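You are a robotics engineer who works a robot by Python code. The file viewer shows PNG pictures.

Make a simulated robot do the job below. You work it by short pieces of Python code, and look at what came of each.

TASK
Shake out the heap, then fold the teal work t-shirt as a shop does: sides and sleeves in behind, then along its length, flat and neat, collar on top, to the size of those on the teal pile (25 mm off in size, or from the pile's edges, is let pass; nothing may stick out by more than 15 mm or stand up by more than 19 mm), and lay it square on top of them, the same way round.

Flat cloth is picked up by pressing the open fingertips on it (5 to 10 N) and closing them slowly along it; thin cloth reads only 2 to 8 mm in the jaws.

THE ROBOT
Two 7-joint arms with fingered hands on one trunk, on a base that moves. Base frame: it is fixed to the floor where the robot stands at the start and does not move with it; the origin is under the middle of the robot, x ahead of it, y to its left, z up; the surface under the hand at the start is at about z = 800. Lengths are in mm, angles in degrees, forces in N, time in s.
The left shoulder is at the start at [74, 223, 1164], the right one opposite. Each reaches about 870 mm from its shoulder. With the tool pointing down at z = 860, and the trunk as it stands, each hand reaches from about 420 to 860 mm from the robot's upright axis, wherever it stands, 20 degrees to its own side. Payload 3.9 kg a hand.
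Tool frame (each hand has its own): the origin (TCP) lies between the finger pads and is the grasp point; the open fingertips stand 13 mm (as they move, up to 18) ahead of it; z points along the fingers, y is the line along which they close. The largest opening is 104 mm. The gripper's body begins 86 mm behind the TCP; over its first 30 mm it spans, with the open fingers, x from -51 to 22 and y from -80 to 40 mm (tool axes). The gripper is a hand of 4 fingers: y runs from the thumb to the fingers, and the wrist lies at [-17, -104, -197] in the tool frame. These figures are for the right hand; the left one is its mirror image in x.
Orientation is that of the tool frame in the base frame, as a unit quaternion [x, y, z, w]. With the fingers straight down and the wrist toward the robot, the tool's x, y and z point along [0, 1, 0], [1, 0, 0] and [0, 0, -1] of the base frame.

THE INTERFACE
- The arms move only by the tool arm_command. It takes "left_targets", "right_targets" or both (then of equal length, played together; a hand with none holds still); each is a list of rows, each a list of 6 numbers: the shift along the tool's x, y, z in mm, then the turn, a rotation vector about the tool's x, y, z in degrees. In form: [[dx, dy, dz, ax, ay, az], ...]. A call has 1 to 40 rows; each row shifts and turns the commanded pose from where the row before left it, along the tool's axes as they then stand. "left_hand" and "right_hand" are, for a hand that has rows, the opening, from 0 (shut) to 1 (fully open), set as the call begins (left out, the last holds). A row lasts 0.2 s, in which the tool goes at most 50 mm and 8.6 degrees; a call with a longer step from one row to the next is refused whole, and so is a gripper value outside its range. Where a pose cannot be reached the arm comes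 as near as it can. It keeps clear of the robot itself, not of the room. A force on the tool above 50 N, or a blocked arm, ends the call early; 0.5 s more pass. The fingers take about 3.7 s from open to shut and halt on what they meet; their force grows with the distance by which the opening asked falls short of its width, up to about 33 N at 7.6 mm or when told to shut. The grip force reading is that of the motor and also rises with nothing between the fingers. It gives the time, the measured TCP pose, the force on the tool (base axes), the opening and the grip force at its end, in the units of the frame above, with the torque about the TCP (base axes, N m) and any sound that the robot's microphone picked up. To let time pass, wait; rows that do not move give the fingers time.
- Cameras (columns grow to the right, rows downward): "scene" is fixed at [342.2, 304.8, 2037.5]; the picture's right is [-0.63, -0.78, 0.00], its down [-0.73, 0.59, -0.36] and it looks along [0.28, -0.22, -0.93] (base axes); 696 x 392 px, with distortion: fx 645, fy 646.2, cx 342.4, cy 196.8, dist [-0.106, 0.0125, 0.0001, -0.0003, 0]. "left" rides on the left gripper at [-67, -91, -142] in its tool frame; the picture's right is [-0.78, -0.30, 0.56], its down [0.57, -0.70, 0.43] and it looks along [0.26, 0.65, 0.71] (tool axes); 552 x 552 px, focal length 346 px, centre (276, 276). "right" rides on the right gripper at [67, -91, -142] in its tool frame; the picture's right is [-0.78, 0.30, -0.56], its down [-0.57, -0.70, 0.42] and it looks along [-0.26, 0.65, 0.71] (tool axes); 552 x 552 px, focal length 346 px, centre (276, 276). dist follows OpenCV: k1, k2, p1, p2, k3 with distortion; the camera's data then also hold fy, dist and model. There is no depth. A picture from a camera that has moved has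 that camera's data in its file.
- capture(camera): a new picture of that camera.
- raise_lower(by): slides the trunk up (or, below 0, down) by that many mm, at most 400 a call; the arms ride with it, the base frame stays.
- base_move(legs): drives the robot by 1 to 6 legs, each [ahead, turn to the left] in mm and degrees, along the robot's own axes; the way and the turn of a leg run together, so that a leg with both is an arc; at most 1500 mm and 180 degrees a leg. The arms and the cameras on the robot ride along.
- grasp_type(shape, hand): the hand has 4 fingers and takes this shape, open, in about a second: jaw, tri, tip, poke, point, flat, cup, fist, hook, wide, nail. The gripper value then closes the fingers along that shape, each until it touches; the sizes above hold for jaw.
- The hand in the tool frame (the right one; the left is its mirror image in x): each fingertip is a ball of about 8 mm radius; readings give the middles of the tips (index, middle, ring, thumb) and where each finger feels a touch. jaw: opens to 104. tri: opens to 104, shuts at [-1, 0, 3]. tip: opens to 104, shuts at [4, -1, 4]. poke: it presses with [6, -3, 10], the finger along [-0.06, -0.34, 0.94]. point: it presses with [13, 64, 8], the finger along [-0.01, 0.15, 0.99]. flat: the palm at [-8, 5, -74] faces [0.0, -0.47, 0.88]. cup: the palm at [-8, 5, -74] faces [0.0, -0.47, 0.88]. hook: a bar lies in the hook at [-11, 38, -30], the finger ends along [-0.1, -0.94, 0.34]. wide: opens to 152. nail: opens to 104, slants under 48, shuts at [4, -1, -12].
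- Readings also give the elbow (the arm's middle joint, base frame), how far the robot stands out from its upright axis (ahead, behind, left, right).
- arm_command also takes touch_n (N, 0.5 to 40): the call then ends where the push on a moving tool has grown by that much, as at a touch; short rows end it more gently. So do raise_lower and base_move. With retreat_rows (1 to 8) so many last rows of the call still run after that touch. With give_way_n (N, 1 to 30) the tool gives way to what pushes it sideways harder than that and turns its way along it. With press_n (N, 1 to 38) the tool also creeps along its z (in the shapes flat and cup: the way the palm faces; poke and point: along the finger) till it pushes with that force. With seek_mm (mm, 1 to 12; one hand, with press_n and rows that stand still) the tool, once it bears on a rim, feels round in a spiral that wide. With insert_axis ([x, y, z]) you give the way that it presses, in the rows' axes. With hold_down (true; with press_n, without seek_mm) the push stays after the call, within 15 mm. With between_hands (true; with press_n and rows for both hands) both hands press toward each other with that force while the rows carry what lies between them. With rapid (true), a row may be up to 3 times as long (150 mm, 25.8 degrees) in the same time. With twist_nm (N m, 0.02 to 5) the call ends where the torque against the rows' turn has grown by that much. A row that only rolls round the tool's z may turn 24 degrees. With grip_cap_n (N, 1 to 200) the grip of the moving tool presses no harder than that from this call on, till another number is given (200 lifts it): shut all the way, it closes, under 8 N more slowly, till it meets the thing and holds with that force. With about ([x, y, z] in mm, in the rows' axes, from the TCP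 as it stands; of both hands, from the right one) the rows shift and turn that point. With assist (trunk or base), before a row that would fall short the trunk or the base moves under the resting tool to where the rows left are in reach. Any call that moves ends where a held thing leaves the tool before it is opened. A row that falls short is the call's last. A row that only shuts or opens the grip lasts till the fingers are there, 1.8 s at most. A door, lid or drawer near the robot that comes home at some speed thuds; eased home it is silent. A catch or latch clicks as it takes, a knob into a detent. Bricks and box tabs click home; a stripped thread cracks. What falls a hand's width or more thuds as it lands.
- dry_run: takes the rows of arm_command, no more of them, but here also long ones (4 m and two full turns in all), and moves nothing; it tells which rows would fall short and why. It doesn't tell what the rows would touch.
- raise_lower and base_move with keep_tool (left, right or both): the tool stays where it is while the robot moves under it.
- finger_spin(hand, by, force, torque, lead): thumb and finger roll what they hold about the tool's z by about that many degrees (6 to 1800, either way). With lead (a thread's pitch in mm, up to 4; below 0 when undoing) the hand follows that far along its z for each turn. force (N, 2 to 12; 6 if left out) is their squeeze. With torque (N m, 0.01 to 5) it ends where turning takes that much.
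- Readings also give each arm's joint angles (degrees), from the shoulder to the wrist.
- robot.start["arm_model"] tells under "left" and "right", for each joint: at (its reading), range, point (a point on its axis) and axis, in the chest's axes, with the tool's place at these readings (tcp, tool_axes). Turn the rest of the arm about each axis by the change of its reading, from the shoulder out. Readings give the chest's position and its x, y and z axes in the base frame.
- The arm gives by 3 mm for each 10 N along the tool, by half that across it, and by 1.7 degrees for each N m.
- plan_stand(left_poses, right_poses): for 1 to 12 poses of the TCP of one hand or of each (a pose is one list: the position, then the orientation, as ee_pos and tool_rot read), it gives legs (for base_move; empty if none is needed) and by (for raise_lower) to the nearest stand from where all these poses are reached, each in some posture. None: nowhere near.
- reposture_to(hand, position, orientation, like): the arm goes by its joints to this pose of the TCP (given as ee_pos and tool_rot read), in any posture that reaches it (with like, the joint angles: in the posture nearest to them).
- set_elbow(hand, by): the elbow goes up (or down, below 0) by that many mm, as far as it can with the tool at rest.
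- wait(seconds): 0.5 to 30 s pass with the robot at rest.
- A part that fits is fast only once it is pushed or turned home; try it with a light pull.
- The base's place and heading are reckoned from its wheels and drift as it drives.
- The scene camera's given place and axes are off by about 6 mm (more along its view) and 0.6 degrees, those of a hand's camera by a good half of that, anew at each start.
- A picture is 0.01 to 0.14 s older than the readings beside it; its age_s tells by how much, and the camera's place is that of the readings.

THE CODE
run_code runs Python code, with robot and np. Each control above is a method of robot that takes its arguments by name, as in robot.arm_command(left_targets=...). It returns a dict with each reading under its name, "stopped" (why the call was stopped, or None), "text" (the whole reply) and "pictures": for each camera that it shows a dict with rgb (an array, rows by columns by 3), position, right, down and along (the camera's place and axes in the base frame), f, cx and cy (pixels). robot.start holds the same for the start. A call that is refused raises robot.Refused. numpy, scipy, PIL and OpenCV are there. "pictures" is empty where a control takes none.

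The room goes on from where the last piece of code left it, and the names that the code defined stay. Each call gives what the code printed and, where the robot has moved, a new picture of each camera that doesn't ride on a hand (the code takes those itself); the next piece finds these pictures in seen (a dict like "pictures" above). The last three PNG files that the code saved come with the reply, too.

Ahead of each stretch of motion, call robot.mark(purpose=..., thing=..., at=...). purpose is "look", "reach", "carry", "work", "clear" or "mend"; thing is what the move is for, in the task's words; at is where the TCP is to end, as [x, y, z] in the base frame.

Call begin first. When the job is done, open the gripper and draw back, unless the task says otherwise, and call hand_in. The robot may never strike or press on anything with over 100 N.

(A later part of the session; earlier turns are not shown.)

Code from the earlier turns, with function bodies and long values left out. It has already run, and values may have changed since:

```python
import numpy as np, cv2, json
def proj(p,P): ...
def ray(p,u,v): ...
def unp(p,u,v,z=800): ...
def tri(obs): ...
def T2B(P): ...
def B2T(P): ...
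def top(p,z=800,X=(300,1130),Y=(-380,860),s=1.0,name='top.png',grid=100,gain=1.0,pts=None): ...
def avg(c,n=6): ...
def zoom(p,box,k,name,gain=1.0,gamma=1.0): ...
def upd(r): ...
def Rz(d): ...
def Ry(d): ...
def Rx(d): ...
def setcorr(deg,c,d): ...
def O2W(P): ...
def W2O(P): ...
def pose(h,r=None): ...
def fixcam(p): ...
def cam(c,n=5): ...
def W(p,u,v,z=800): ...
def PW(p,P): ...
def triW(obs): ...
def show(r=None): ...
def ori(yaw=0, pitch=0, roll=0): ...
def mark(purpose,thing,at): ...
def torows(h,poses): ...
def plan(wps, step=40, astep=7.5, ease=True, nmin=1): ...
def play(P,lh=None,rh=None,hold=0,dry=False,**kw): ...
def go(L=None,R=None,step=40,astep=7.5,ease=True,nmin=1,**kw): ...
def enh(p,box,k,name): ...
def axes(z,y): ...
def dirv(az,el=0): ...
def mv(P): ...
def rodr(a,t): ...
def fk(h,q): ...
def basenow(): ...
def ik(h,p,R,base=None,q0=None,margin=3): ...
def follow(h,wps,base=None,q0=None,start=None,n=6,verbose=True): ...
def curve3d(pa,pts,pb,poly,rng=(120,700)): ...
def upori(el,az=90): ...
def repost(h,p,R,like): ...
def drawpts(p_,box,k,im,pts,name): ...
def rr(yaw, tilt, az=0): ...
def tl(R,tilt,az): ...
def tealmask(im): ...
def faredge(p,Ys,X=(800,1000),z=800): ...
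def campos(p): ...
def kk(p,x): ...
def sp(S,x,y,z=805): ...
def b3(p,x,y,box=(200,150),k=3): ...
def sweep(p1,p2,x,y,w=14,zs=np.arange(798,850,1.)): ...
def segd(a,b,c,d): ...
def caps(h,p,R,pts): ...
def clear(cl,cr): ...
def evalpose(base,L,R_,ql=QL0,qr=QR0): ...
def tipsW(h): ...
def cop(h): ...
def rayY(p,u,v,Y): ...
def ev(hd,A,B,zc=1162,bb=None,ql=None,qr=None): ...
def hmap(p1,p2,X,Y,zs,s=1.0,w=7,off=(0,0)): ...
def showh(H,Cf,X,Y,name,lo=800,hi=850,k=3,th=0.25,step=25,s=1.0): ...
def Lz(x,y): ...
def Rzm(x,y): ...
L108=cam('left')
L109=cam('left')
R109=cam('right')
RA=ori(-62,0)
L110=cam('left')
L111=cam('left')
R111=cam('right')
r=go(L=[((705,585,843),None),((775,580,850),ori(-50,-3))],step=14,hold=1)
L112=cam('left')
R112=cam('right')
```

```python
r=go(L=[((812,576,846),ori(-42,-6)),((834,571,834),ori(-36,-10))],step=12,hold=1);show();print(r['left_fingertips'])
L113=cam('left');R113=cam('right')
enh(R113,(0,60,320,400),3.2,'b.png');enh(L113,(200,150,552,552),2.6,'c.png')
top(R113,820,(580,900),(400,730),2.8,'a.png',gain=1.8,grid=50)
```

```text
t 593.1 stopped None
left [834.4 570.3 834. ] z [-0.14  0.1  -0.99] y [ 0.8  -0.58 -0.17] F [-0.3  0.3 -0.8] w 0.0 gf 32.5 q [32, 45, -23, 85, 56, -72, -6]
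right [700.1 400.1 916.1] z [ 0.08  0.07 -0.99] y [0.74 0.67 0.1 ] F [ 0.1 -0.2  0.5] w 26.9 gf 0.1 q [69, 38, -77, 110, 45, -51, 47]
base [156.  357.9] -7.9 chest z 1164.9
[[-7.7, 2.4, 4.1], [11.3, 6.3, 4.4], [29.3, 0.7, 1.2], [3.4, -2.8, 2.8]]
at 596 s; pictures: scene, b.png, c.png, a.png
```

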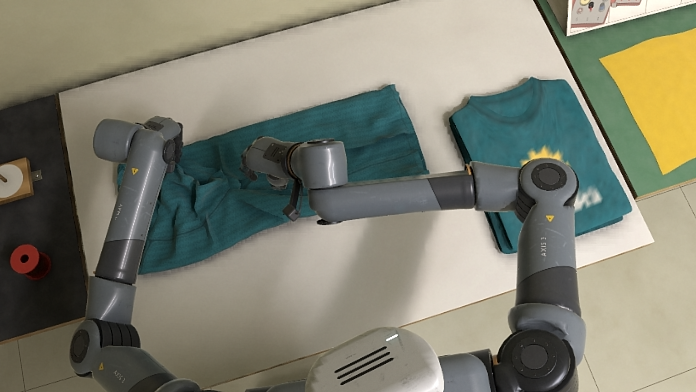

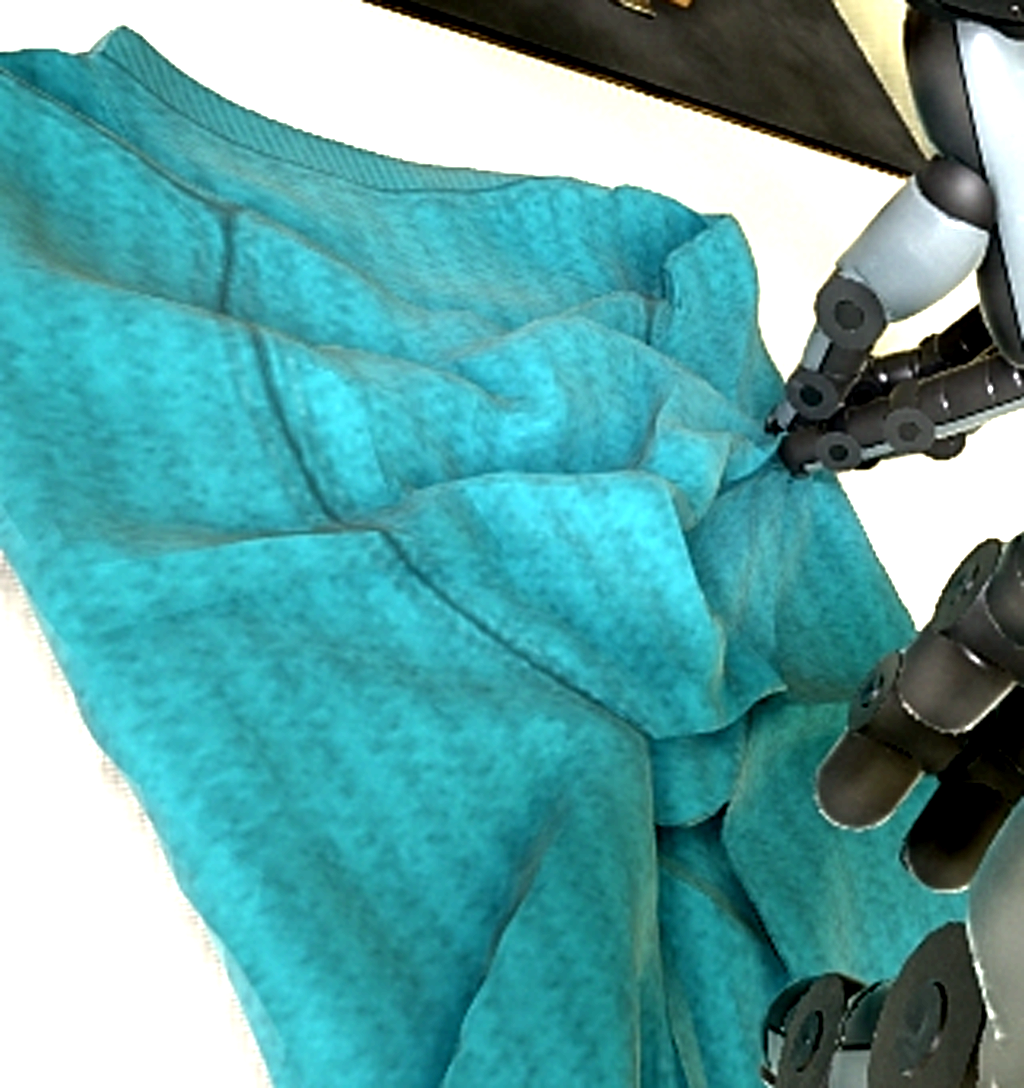

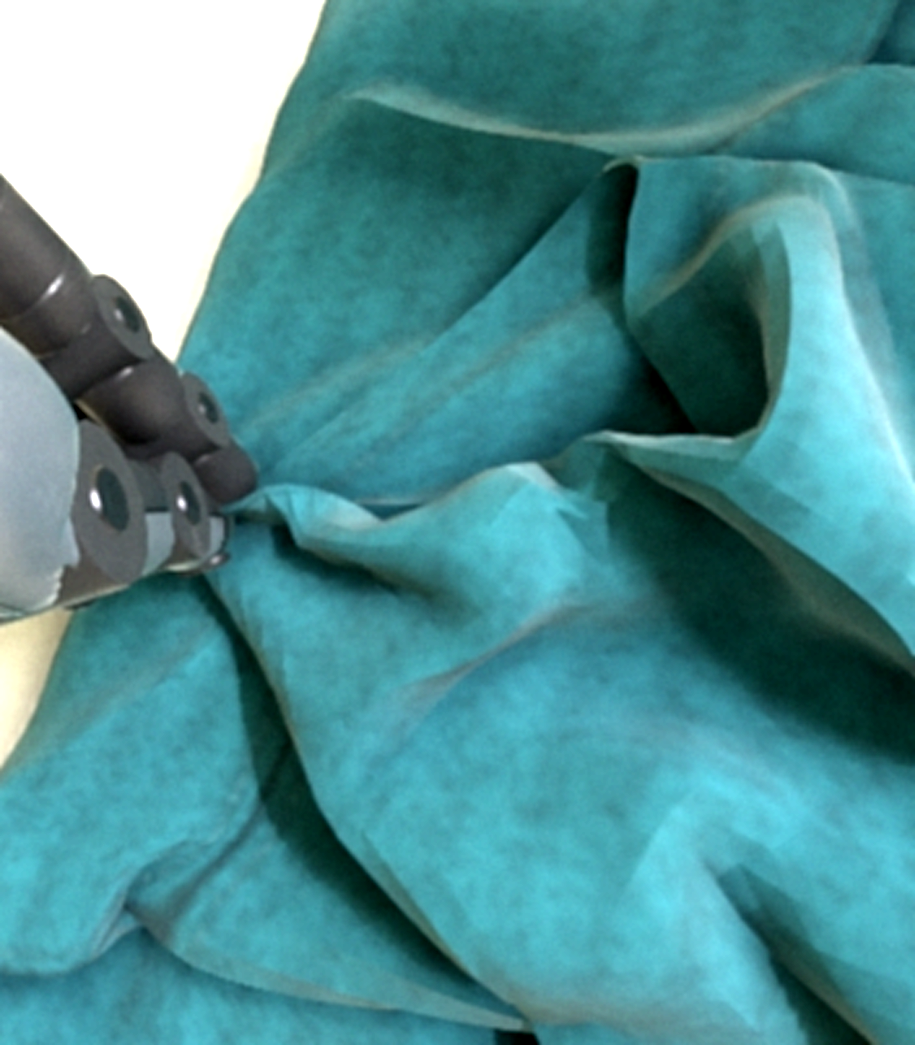

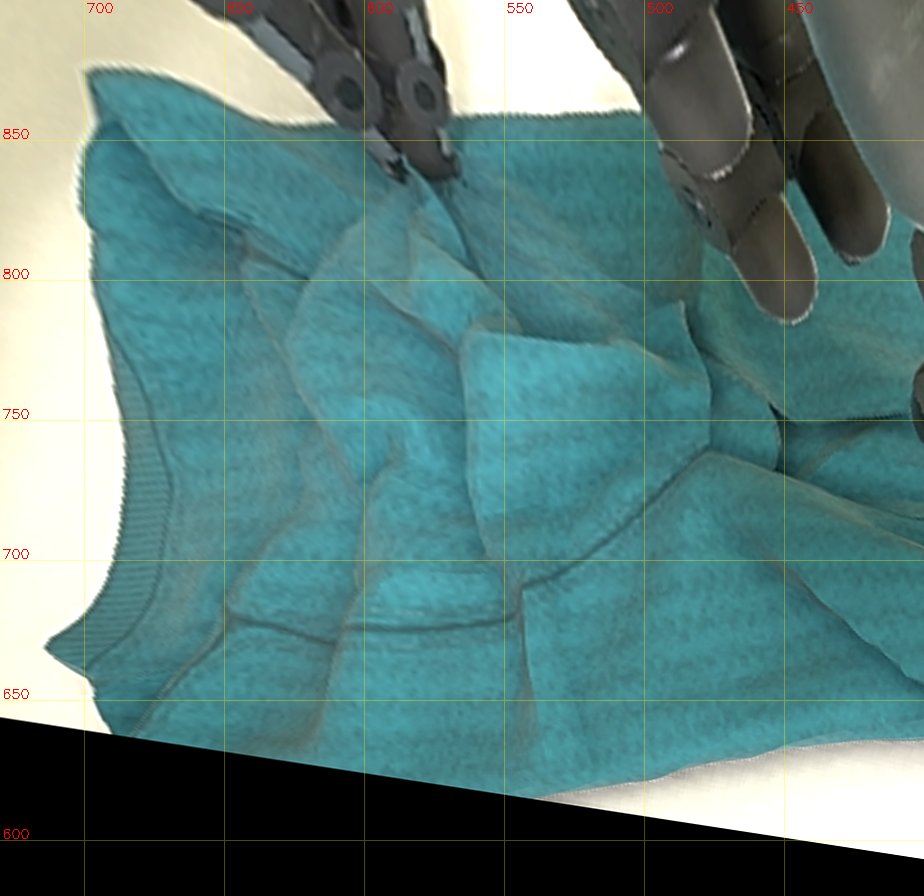

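```python
r=go(L=[((838,556,838),ori(-38,-10)),((838,541,832),ori(-40,-10))],step=8,hold=1);show();print(r['left_fingertips'])
L114=cam('left');R114=cam('right');S=cam('scene')
enh(R114,(0,60,320,400),3.2,'b.png');enh(L114,(200,150,552,552),2.6,'c.png')
top(S,815,(500,930),(50,780),1.8,'a.png',gain=1.8,grid=50)
```

```text
t 597.0 stopped None
left [837.5 542.  832.2] z [-0.14  0.11 -0.98] y [ 0.75 -0.63 -0.18] F [ 0.3  0.2 -0.8] w 0.0 gf 33.1 q [35, 43, -26, 84, 56, -73, -8]
right [700.3 399.8 916. ] z [ 0.08  0.07 -0.99] y [0.74 0.66 0.1 ] F [ 0.1 -0.4  0.6] w 26.9 gf 0.0 q [69, 38, -77, 110, 45, -51, 47]
base [156.  357.9] -7.9 chest z 1164.9
[[-7.4, 0.7, 4.3], [11.3, 6.3, 4.4], [29.3, 0.7, 1.2], [3.4, -2.8, 2.8]]
at 597 s; pictures: scene, b.png, c.png, a.png
```

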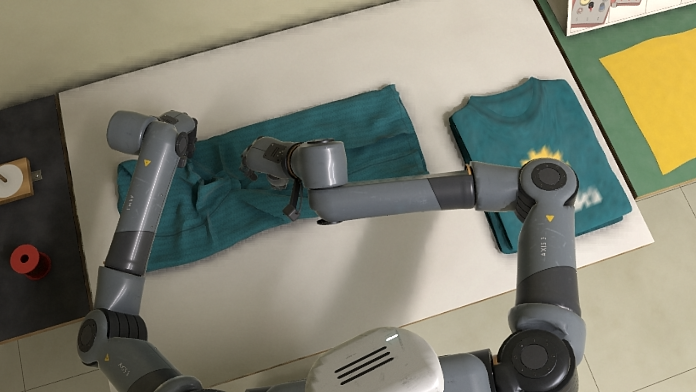

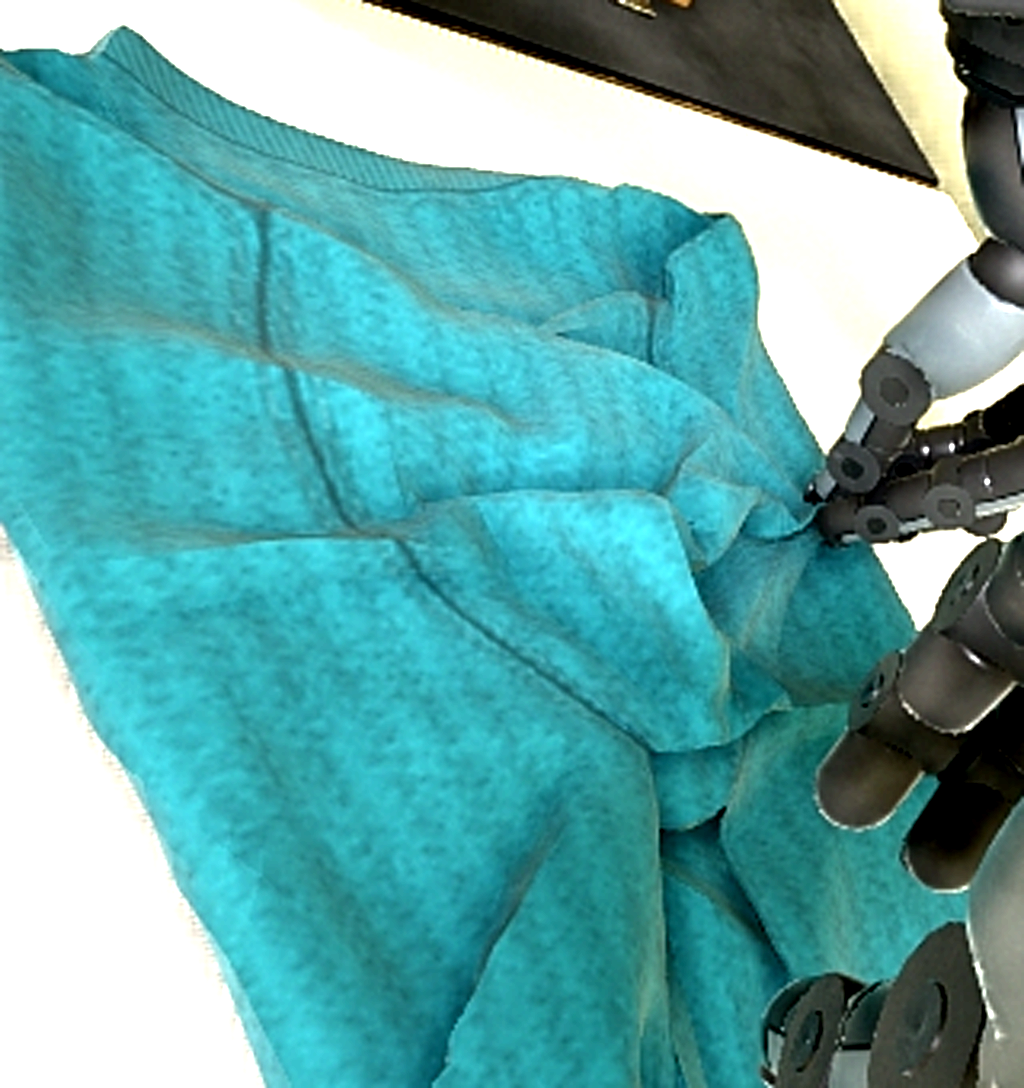

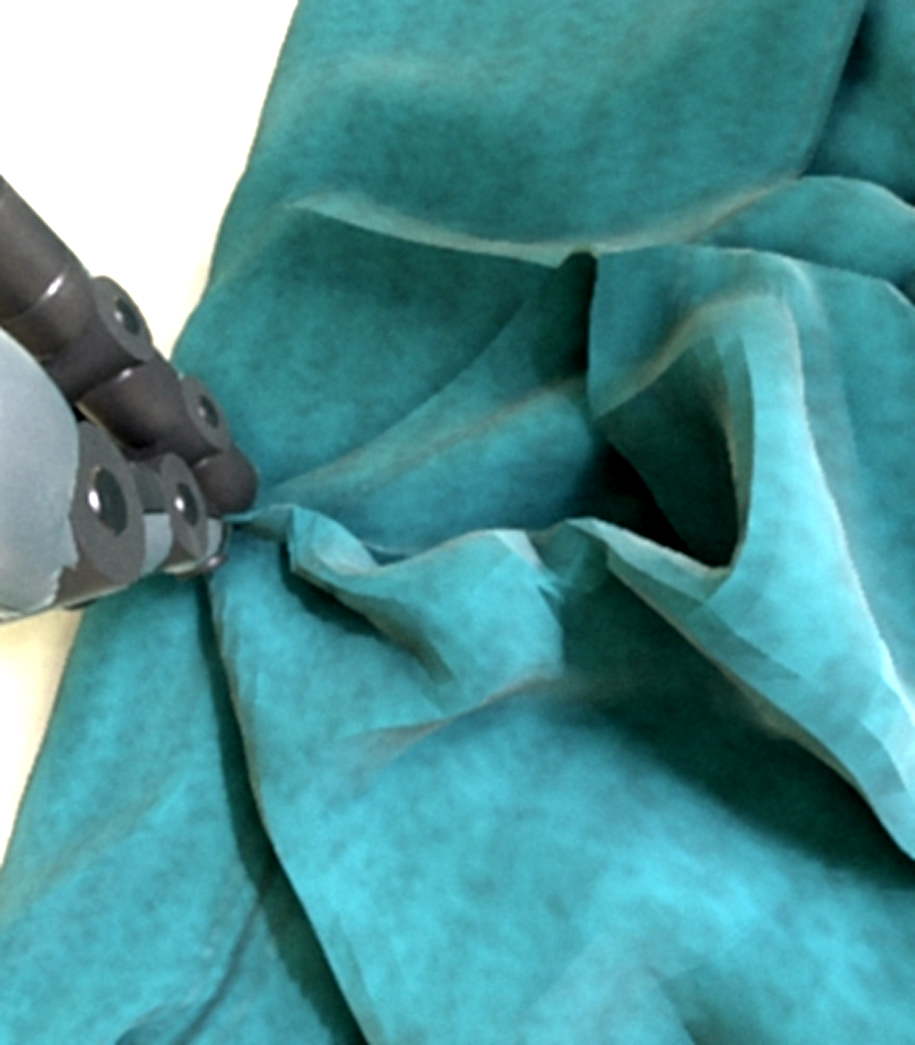

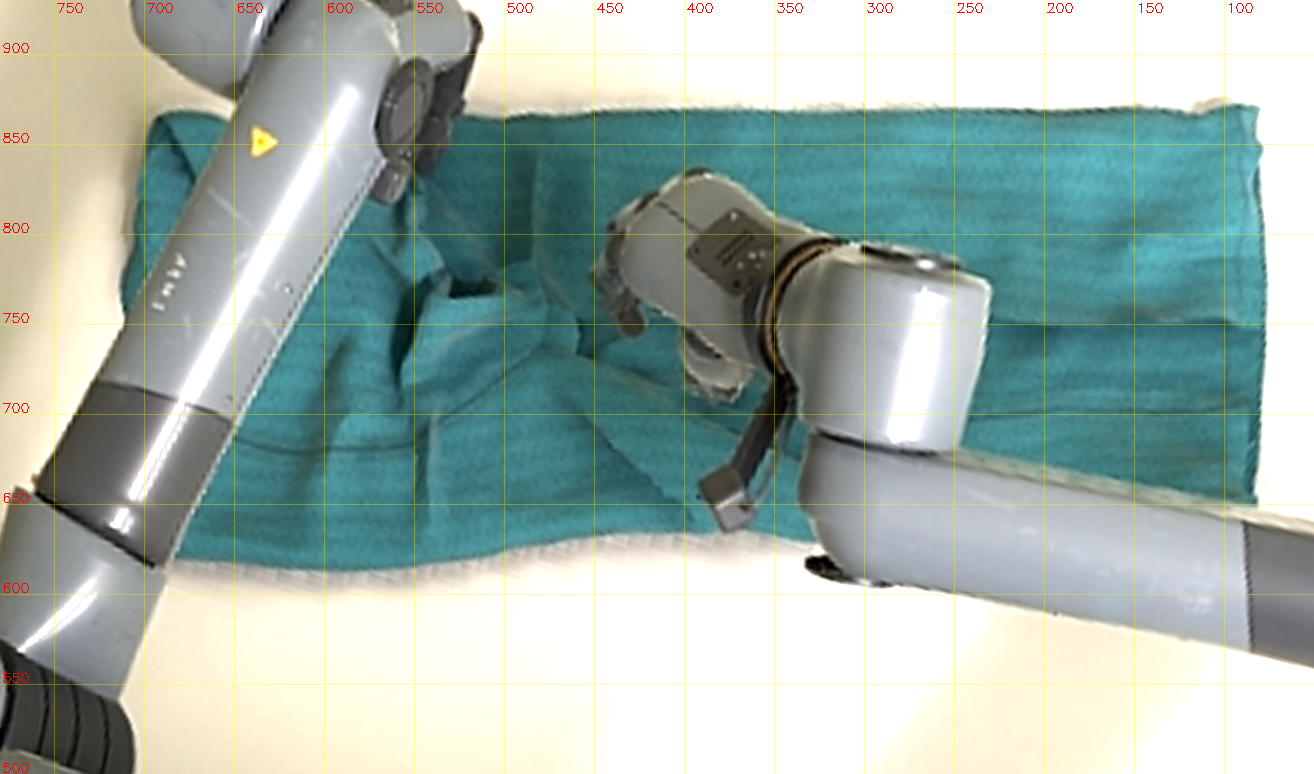

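```python
RA=ori(-42,-8)
r=go(L=[((834,546,825),RA)],step=6)
mark('clear','upper sleeve of the teal t-shirt',(770,600,900))
r=play({'left':[(np.array([834,546,825.])+dirv(-42)*3*s,RA) for s in np.linspace(0.2,1,5)]},lh=0.25)
r=go(L=[((838,544,850),None),((765,600,905),ori(-45,4))],step=24,hold=1);show()
L115=cam('left');R115=cam('right');S=cam('scene')
enh(R115,(0,60,320,420),3.0,'b.png');enh(L115,(200,150,552,552),2.6,'c.png')
X_,Y_=(600,880),(380,660)
H,Cf=hmap(L115,R115,X_,Y_,np.arange(796,860,0.7),w=4);showh(H,Cf,X_,Y_,'a.png',k=4,step=20)
```

```text
STOP stopped in row 2 (left hand): the held thing left the tool; the commanded pose is now the measured one
t 600.5 stopped stopped in row 2 (left hand): the held thing left the tool; the commanded pose is now the measured one
left [837.7 543.4 839.8] z [-0.1   0.09 -0.99] y [ 0.74 -0.66 -0.14] F [ 0.1  0.3 -0.9] w 25.2 gf 0.1 q [34, 44, -24, 85, 58, -72, -10]
right [700.2 399.8 916.1] z [ 0.08  0.07 -0.99] y [0.74 0.66 0.1 ] F [-0.1 -0.3  0.5] w 26.9 gf 0.1 q [69, 38, -77, 110, 45, -51, 47]
base [156.  357.9] -7.9 chest z 1164.9
at 601 s; pictures: scene, b.png, c.png, a.png
```

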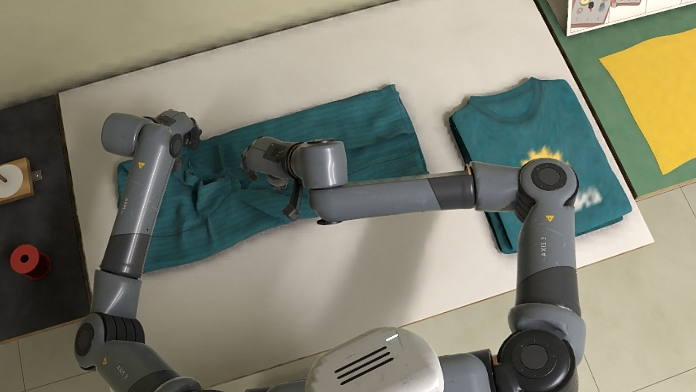

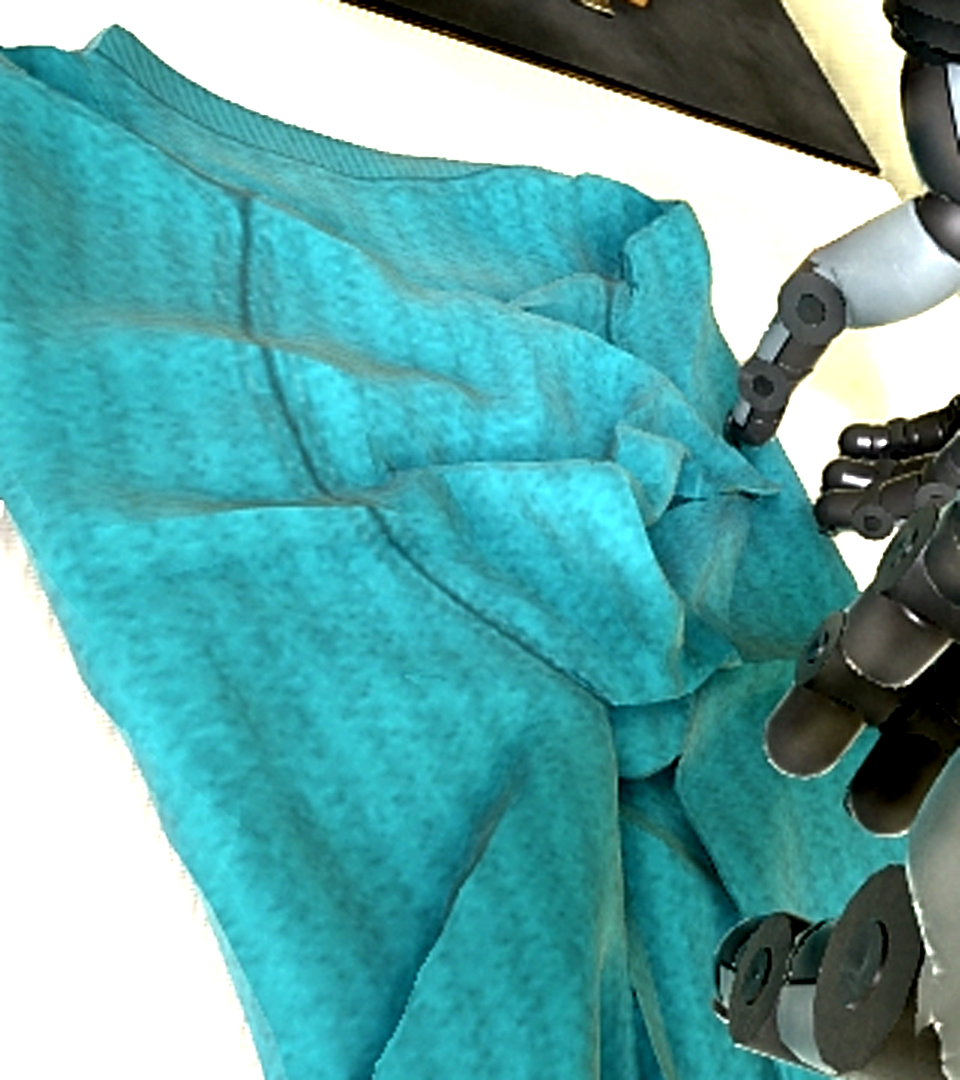

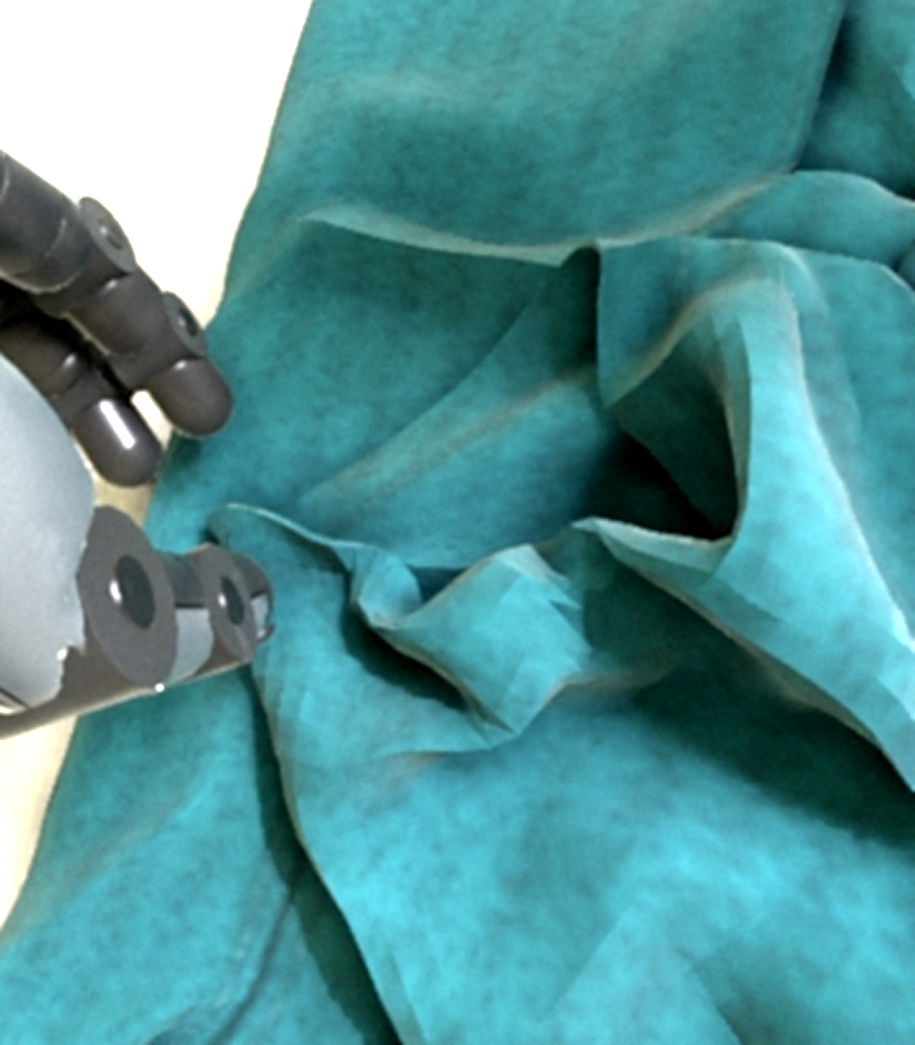

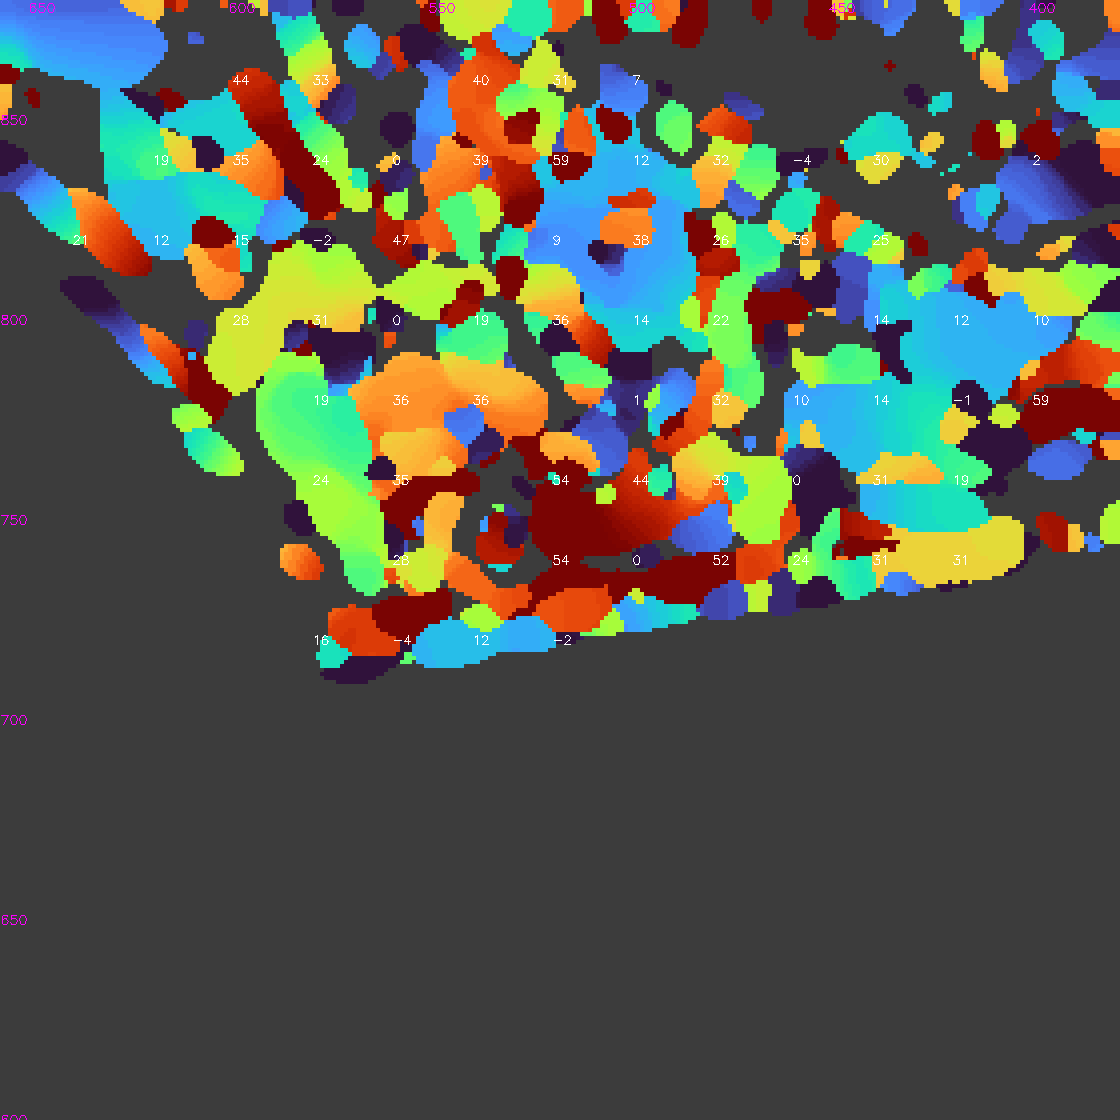

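```python
show()
```

```text
t 600.5 stopped stopped in row 2 (left hand): the held thing left the tool; the commanded pose is now the measured one
left [837.7 543.4 839.8] z [-0.1   0.09 -0.99] y [ 0.74 -0.66 -0.14] F [ 0.1  0.3 -0.9] w 25.2 gf 0.1 q [34, 44, -24, 85, 58, -72, -10]
right [700.2 399.8 916.1] z [ 0.08  0.07 -0.99] y [0.74 0.66 0.1 ] F [-0.1 -0.3  0.5] w 26.9 gf 0.1 q [69, 38, -77, 110, 45, -51, 47]
base [156.  357.9] -7.9 chest z 1164.9
at 601 s; pictures: none, as the robot has not moved
```

```python
S=cam('scene');L116=cam('left');R116=cam('right')
top(S,z=808,X=(380,1000),Y=(-350,800),s=1.1,gain=1.6,name='top.png')
enh(L116,(0,0,552,552),1.6,'l.png');enh(R116,(0,0,552,552),1.6,'r.png')
```

```text
at 601 s; pictures: top.png, l.png, r.png
```

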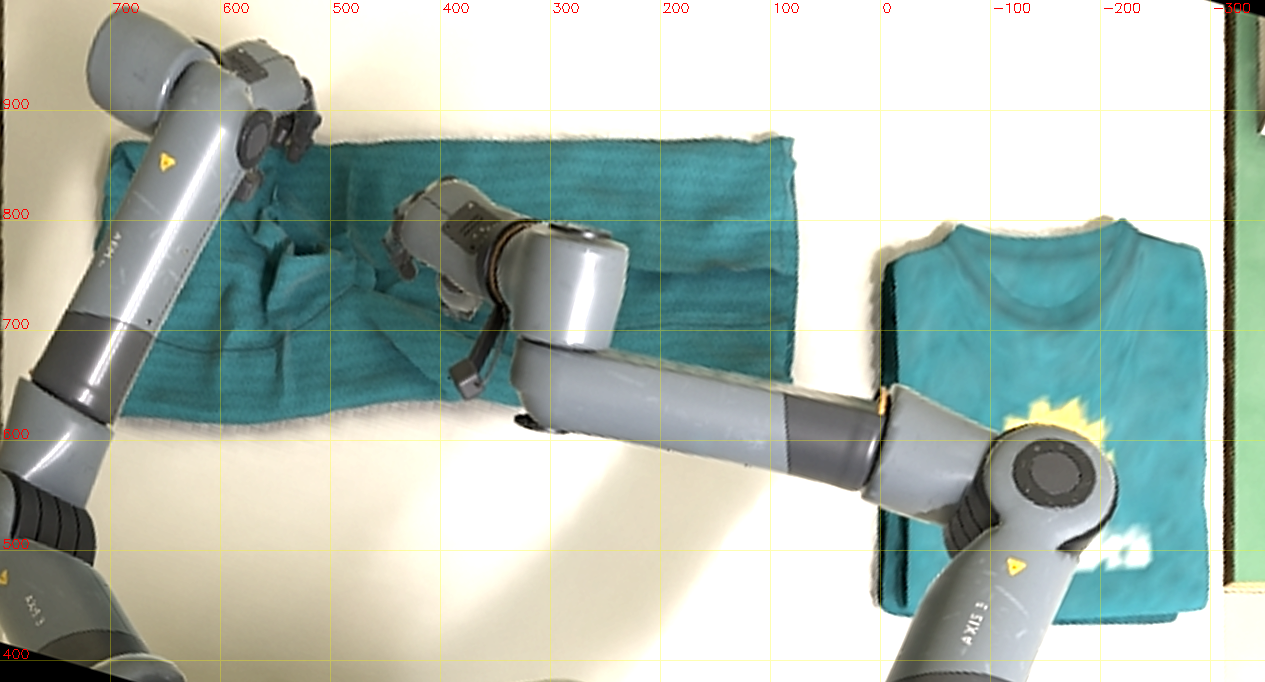

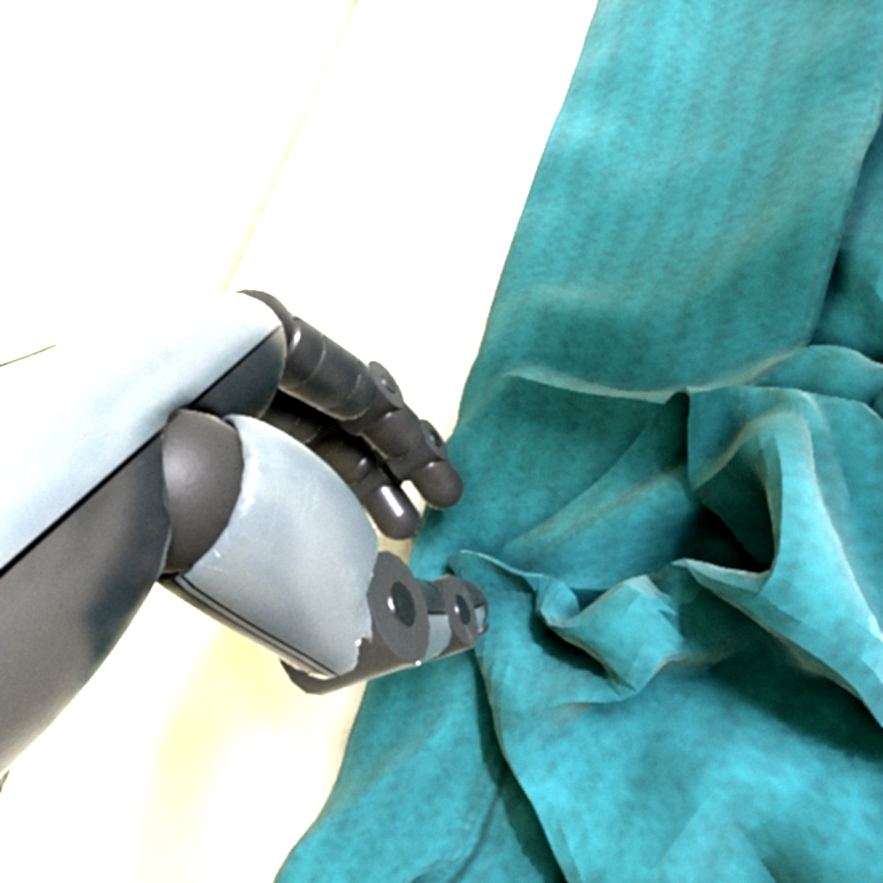

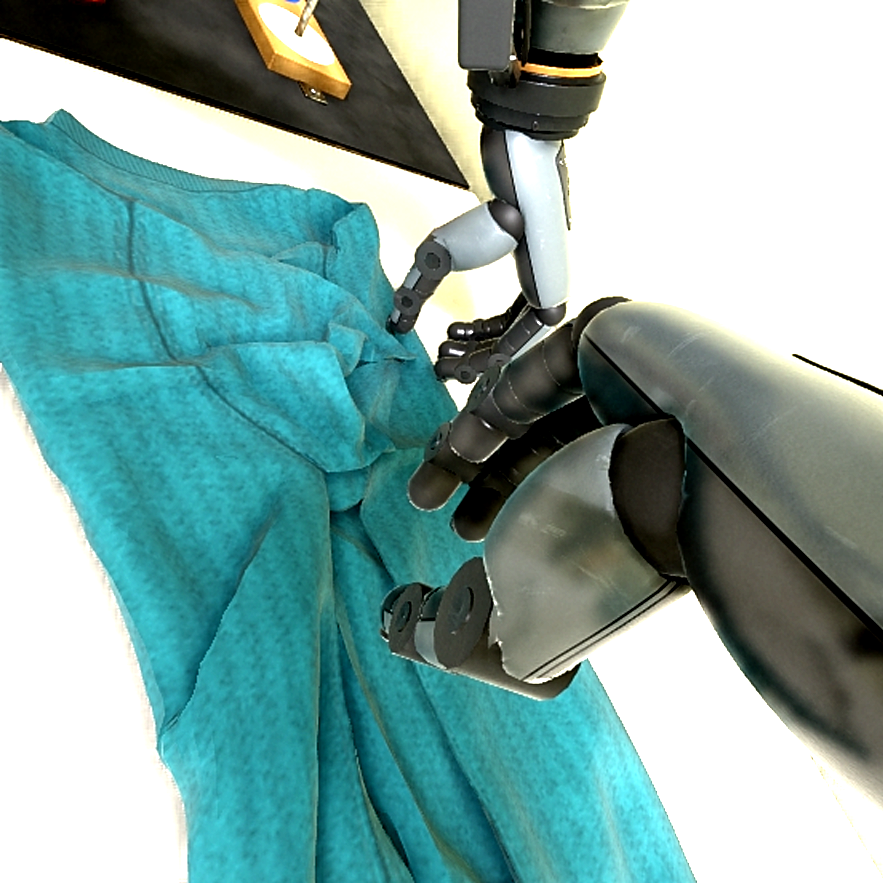

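```python
mark('clear','teal work t-shirt',(725,620,925))
P=plan({'left':[((832,550,875),None),((725,620,925),ori(-25,6))]},35,7)
d=play(P,dry=True)
if 'every row' in d['text']:
    play(P,hold=1);show()
    L117=cam('left');R117=cam('right')
    X=(600,900);Y=(400,720)
    H,Cf=hmap(L117,R117,X,Y,np.arange(796,870,1.5),w=6)
    showh(H,Cf,X,Y,'h.png',hi=860,step=20)
    enh(L117,(0,0,552,552),1.6,'l.png')
    top(L117,z=825,X=X,Y=Y,s=3,grid=50,name='top.png')
```

```text
every row is in reach
left fingertips at the last pose, as now bent (base frame): [[927.0, 306.0, 923.0], [941.0, 320.0, 923.0], [956.0, 334.0, 927.0], [905.0, 342.0, 920.0]]
t 602.3 stopped None
left [725.  620.1 925.6] z [ 0.09 -0.04 -0.99] y [ 0.9  -0.42  0.1 ] F [ 0.3  0.4 -0.8] w 25.4 gf 0.0 q [-3, 54, 5, 126, 53, -69, 10]
right [700.6 399.9 915.8] z [ 0.08  0.07 -0.99] y [0.74 0.66 0.1 ] F [-0.1 -0.3  0.2] w 26.9 gf 0.0 q [69, 38, -77, 110, 45, -51, 47]
base [156.  357.9] -7.9 chest z 1164.9
at 602 s; pictures: scene, h.png, l.png, top.png
```

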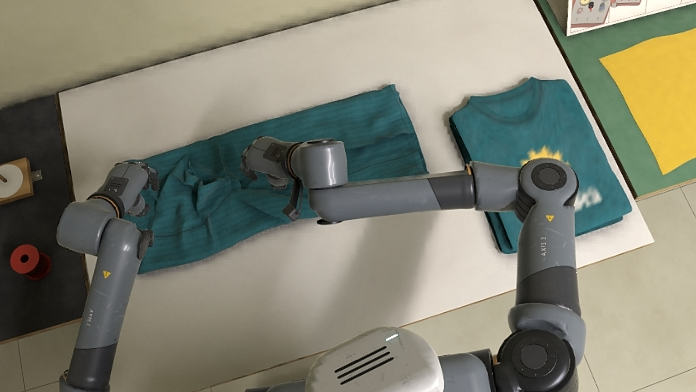

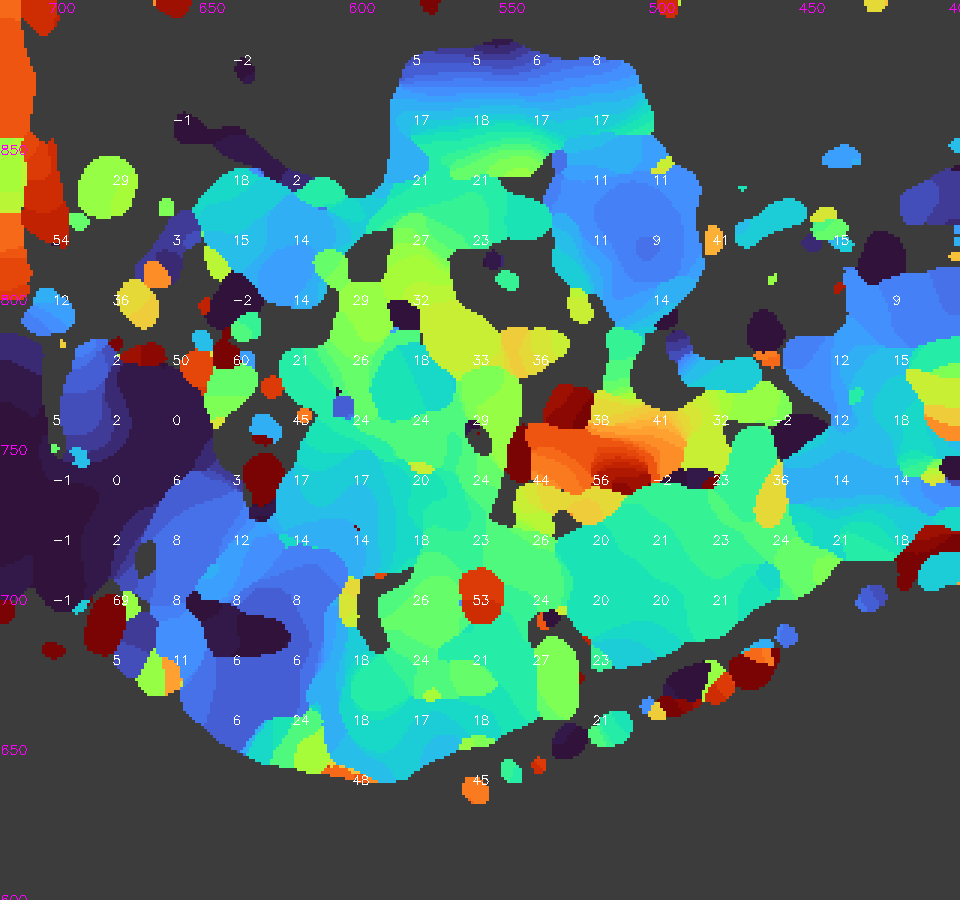

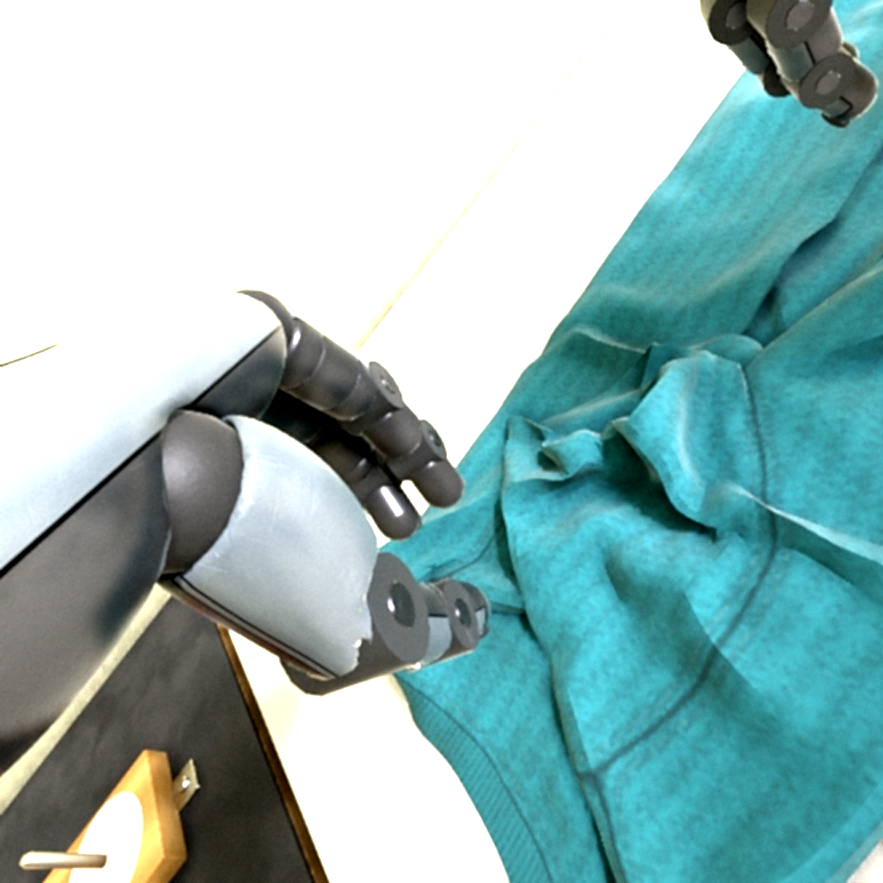

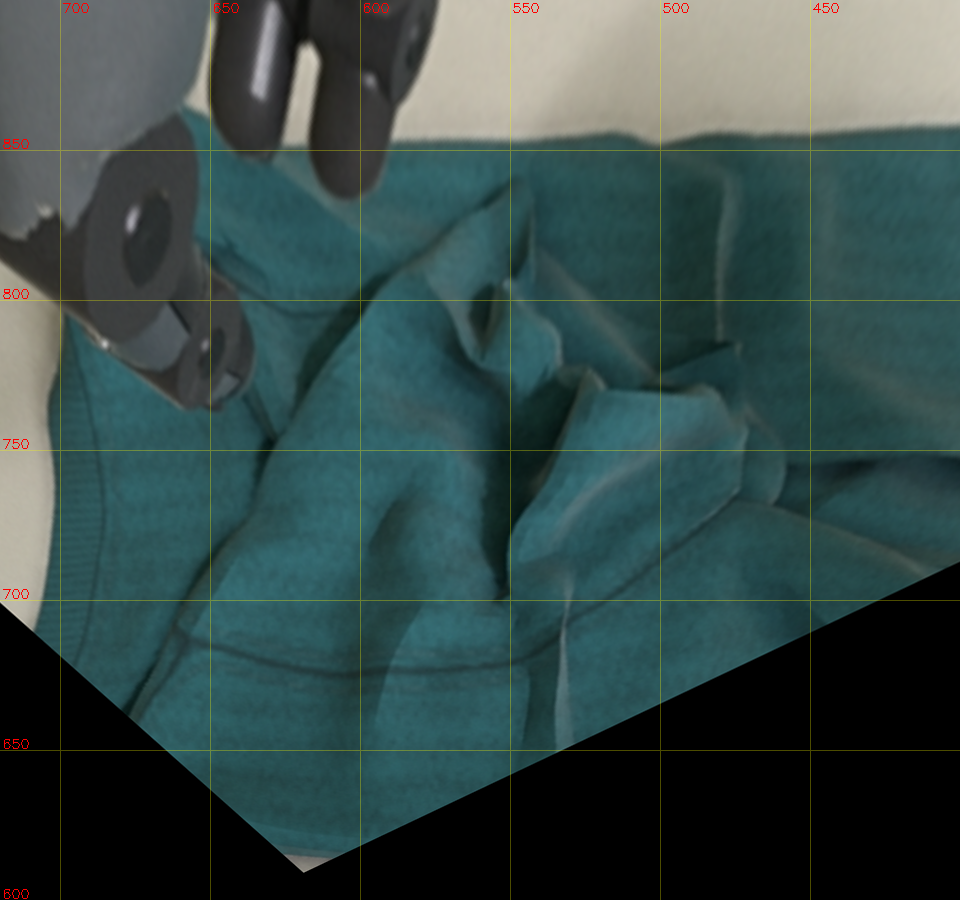

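```python
mark('reach','teal work t-shirt sleeve',(750,510,846))
Rr=ori(62,3)
P=plan({'right':[((738,485,900),Rr),((749,509,872),Rr),((750,510,846),Rr)],'left':[((720,650,930),ori(-22,6)),((718,660,932),ori(-20,6)),((718,662,932),ori(-20,6))]},30,6)
d=play(P,dry=True)
if 'every row' in d['text']:
    play(P,rh=0.46,hold=1);show();print(tipsW('right'))
    L118=cam('left');R118=cam('right')
    enh(L118,(200,60,552,412),2.5,'l.png');enh(R118,(100,150,452,502),2.5,'r.png')
```

```text
every row is in reach
left fingertips at the last pose, as now bent (base frame): [[938.0, 348.0, 930.0], [950.0, 364.0, 930.0], [963.0, 379.0, 934.0], [912.0, 382.0, 926.0]]
right fingertips at the last pose, as now bent (base frame): [[913.0, 237.0, 843.0], [926.0, 221.0, 844.0], [939.0, 206.0, 846.0], [886.0, 201.0, 842.0]]
t 604.0 stopped None
left [717.9 661.5 931.2] z [ 0.1  -0.04 -0.99] y [ 0.93 -0.34  0.1 ] F [ 0.1  0.  -0.7] w 25.4 gf 0.0 q [-7, 54, 11, 125, 54, -69, 10]
right [749.8 510.2 845.7] z [ 0.02  0.04 -1.  ] y [0.47 0.88 0.05] F [-0.1 -0.6  0.7] w 46.6 gf 0.1 q [77, 11, -81, 70, 74, -39, 7]
base [156.  357.9] -7.9 chest z 1164.2
[[756.4 543.1 843. ]
 [774.4 532.7 844.1]
 [792.9 523.5 846. ]
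 [734.  482.1 841.5]]
at 605 s; pictures: scene, l.png, r.png
```

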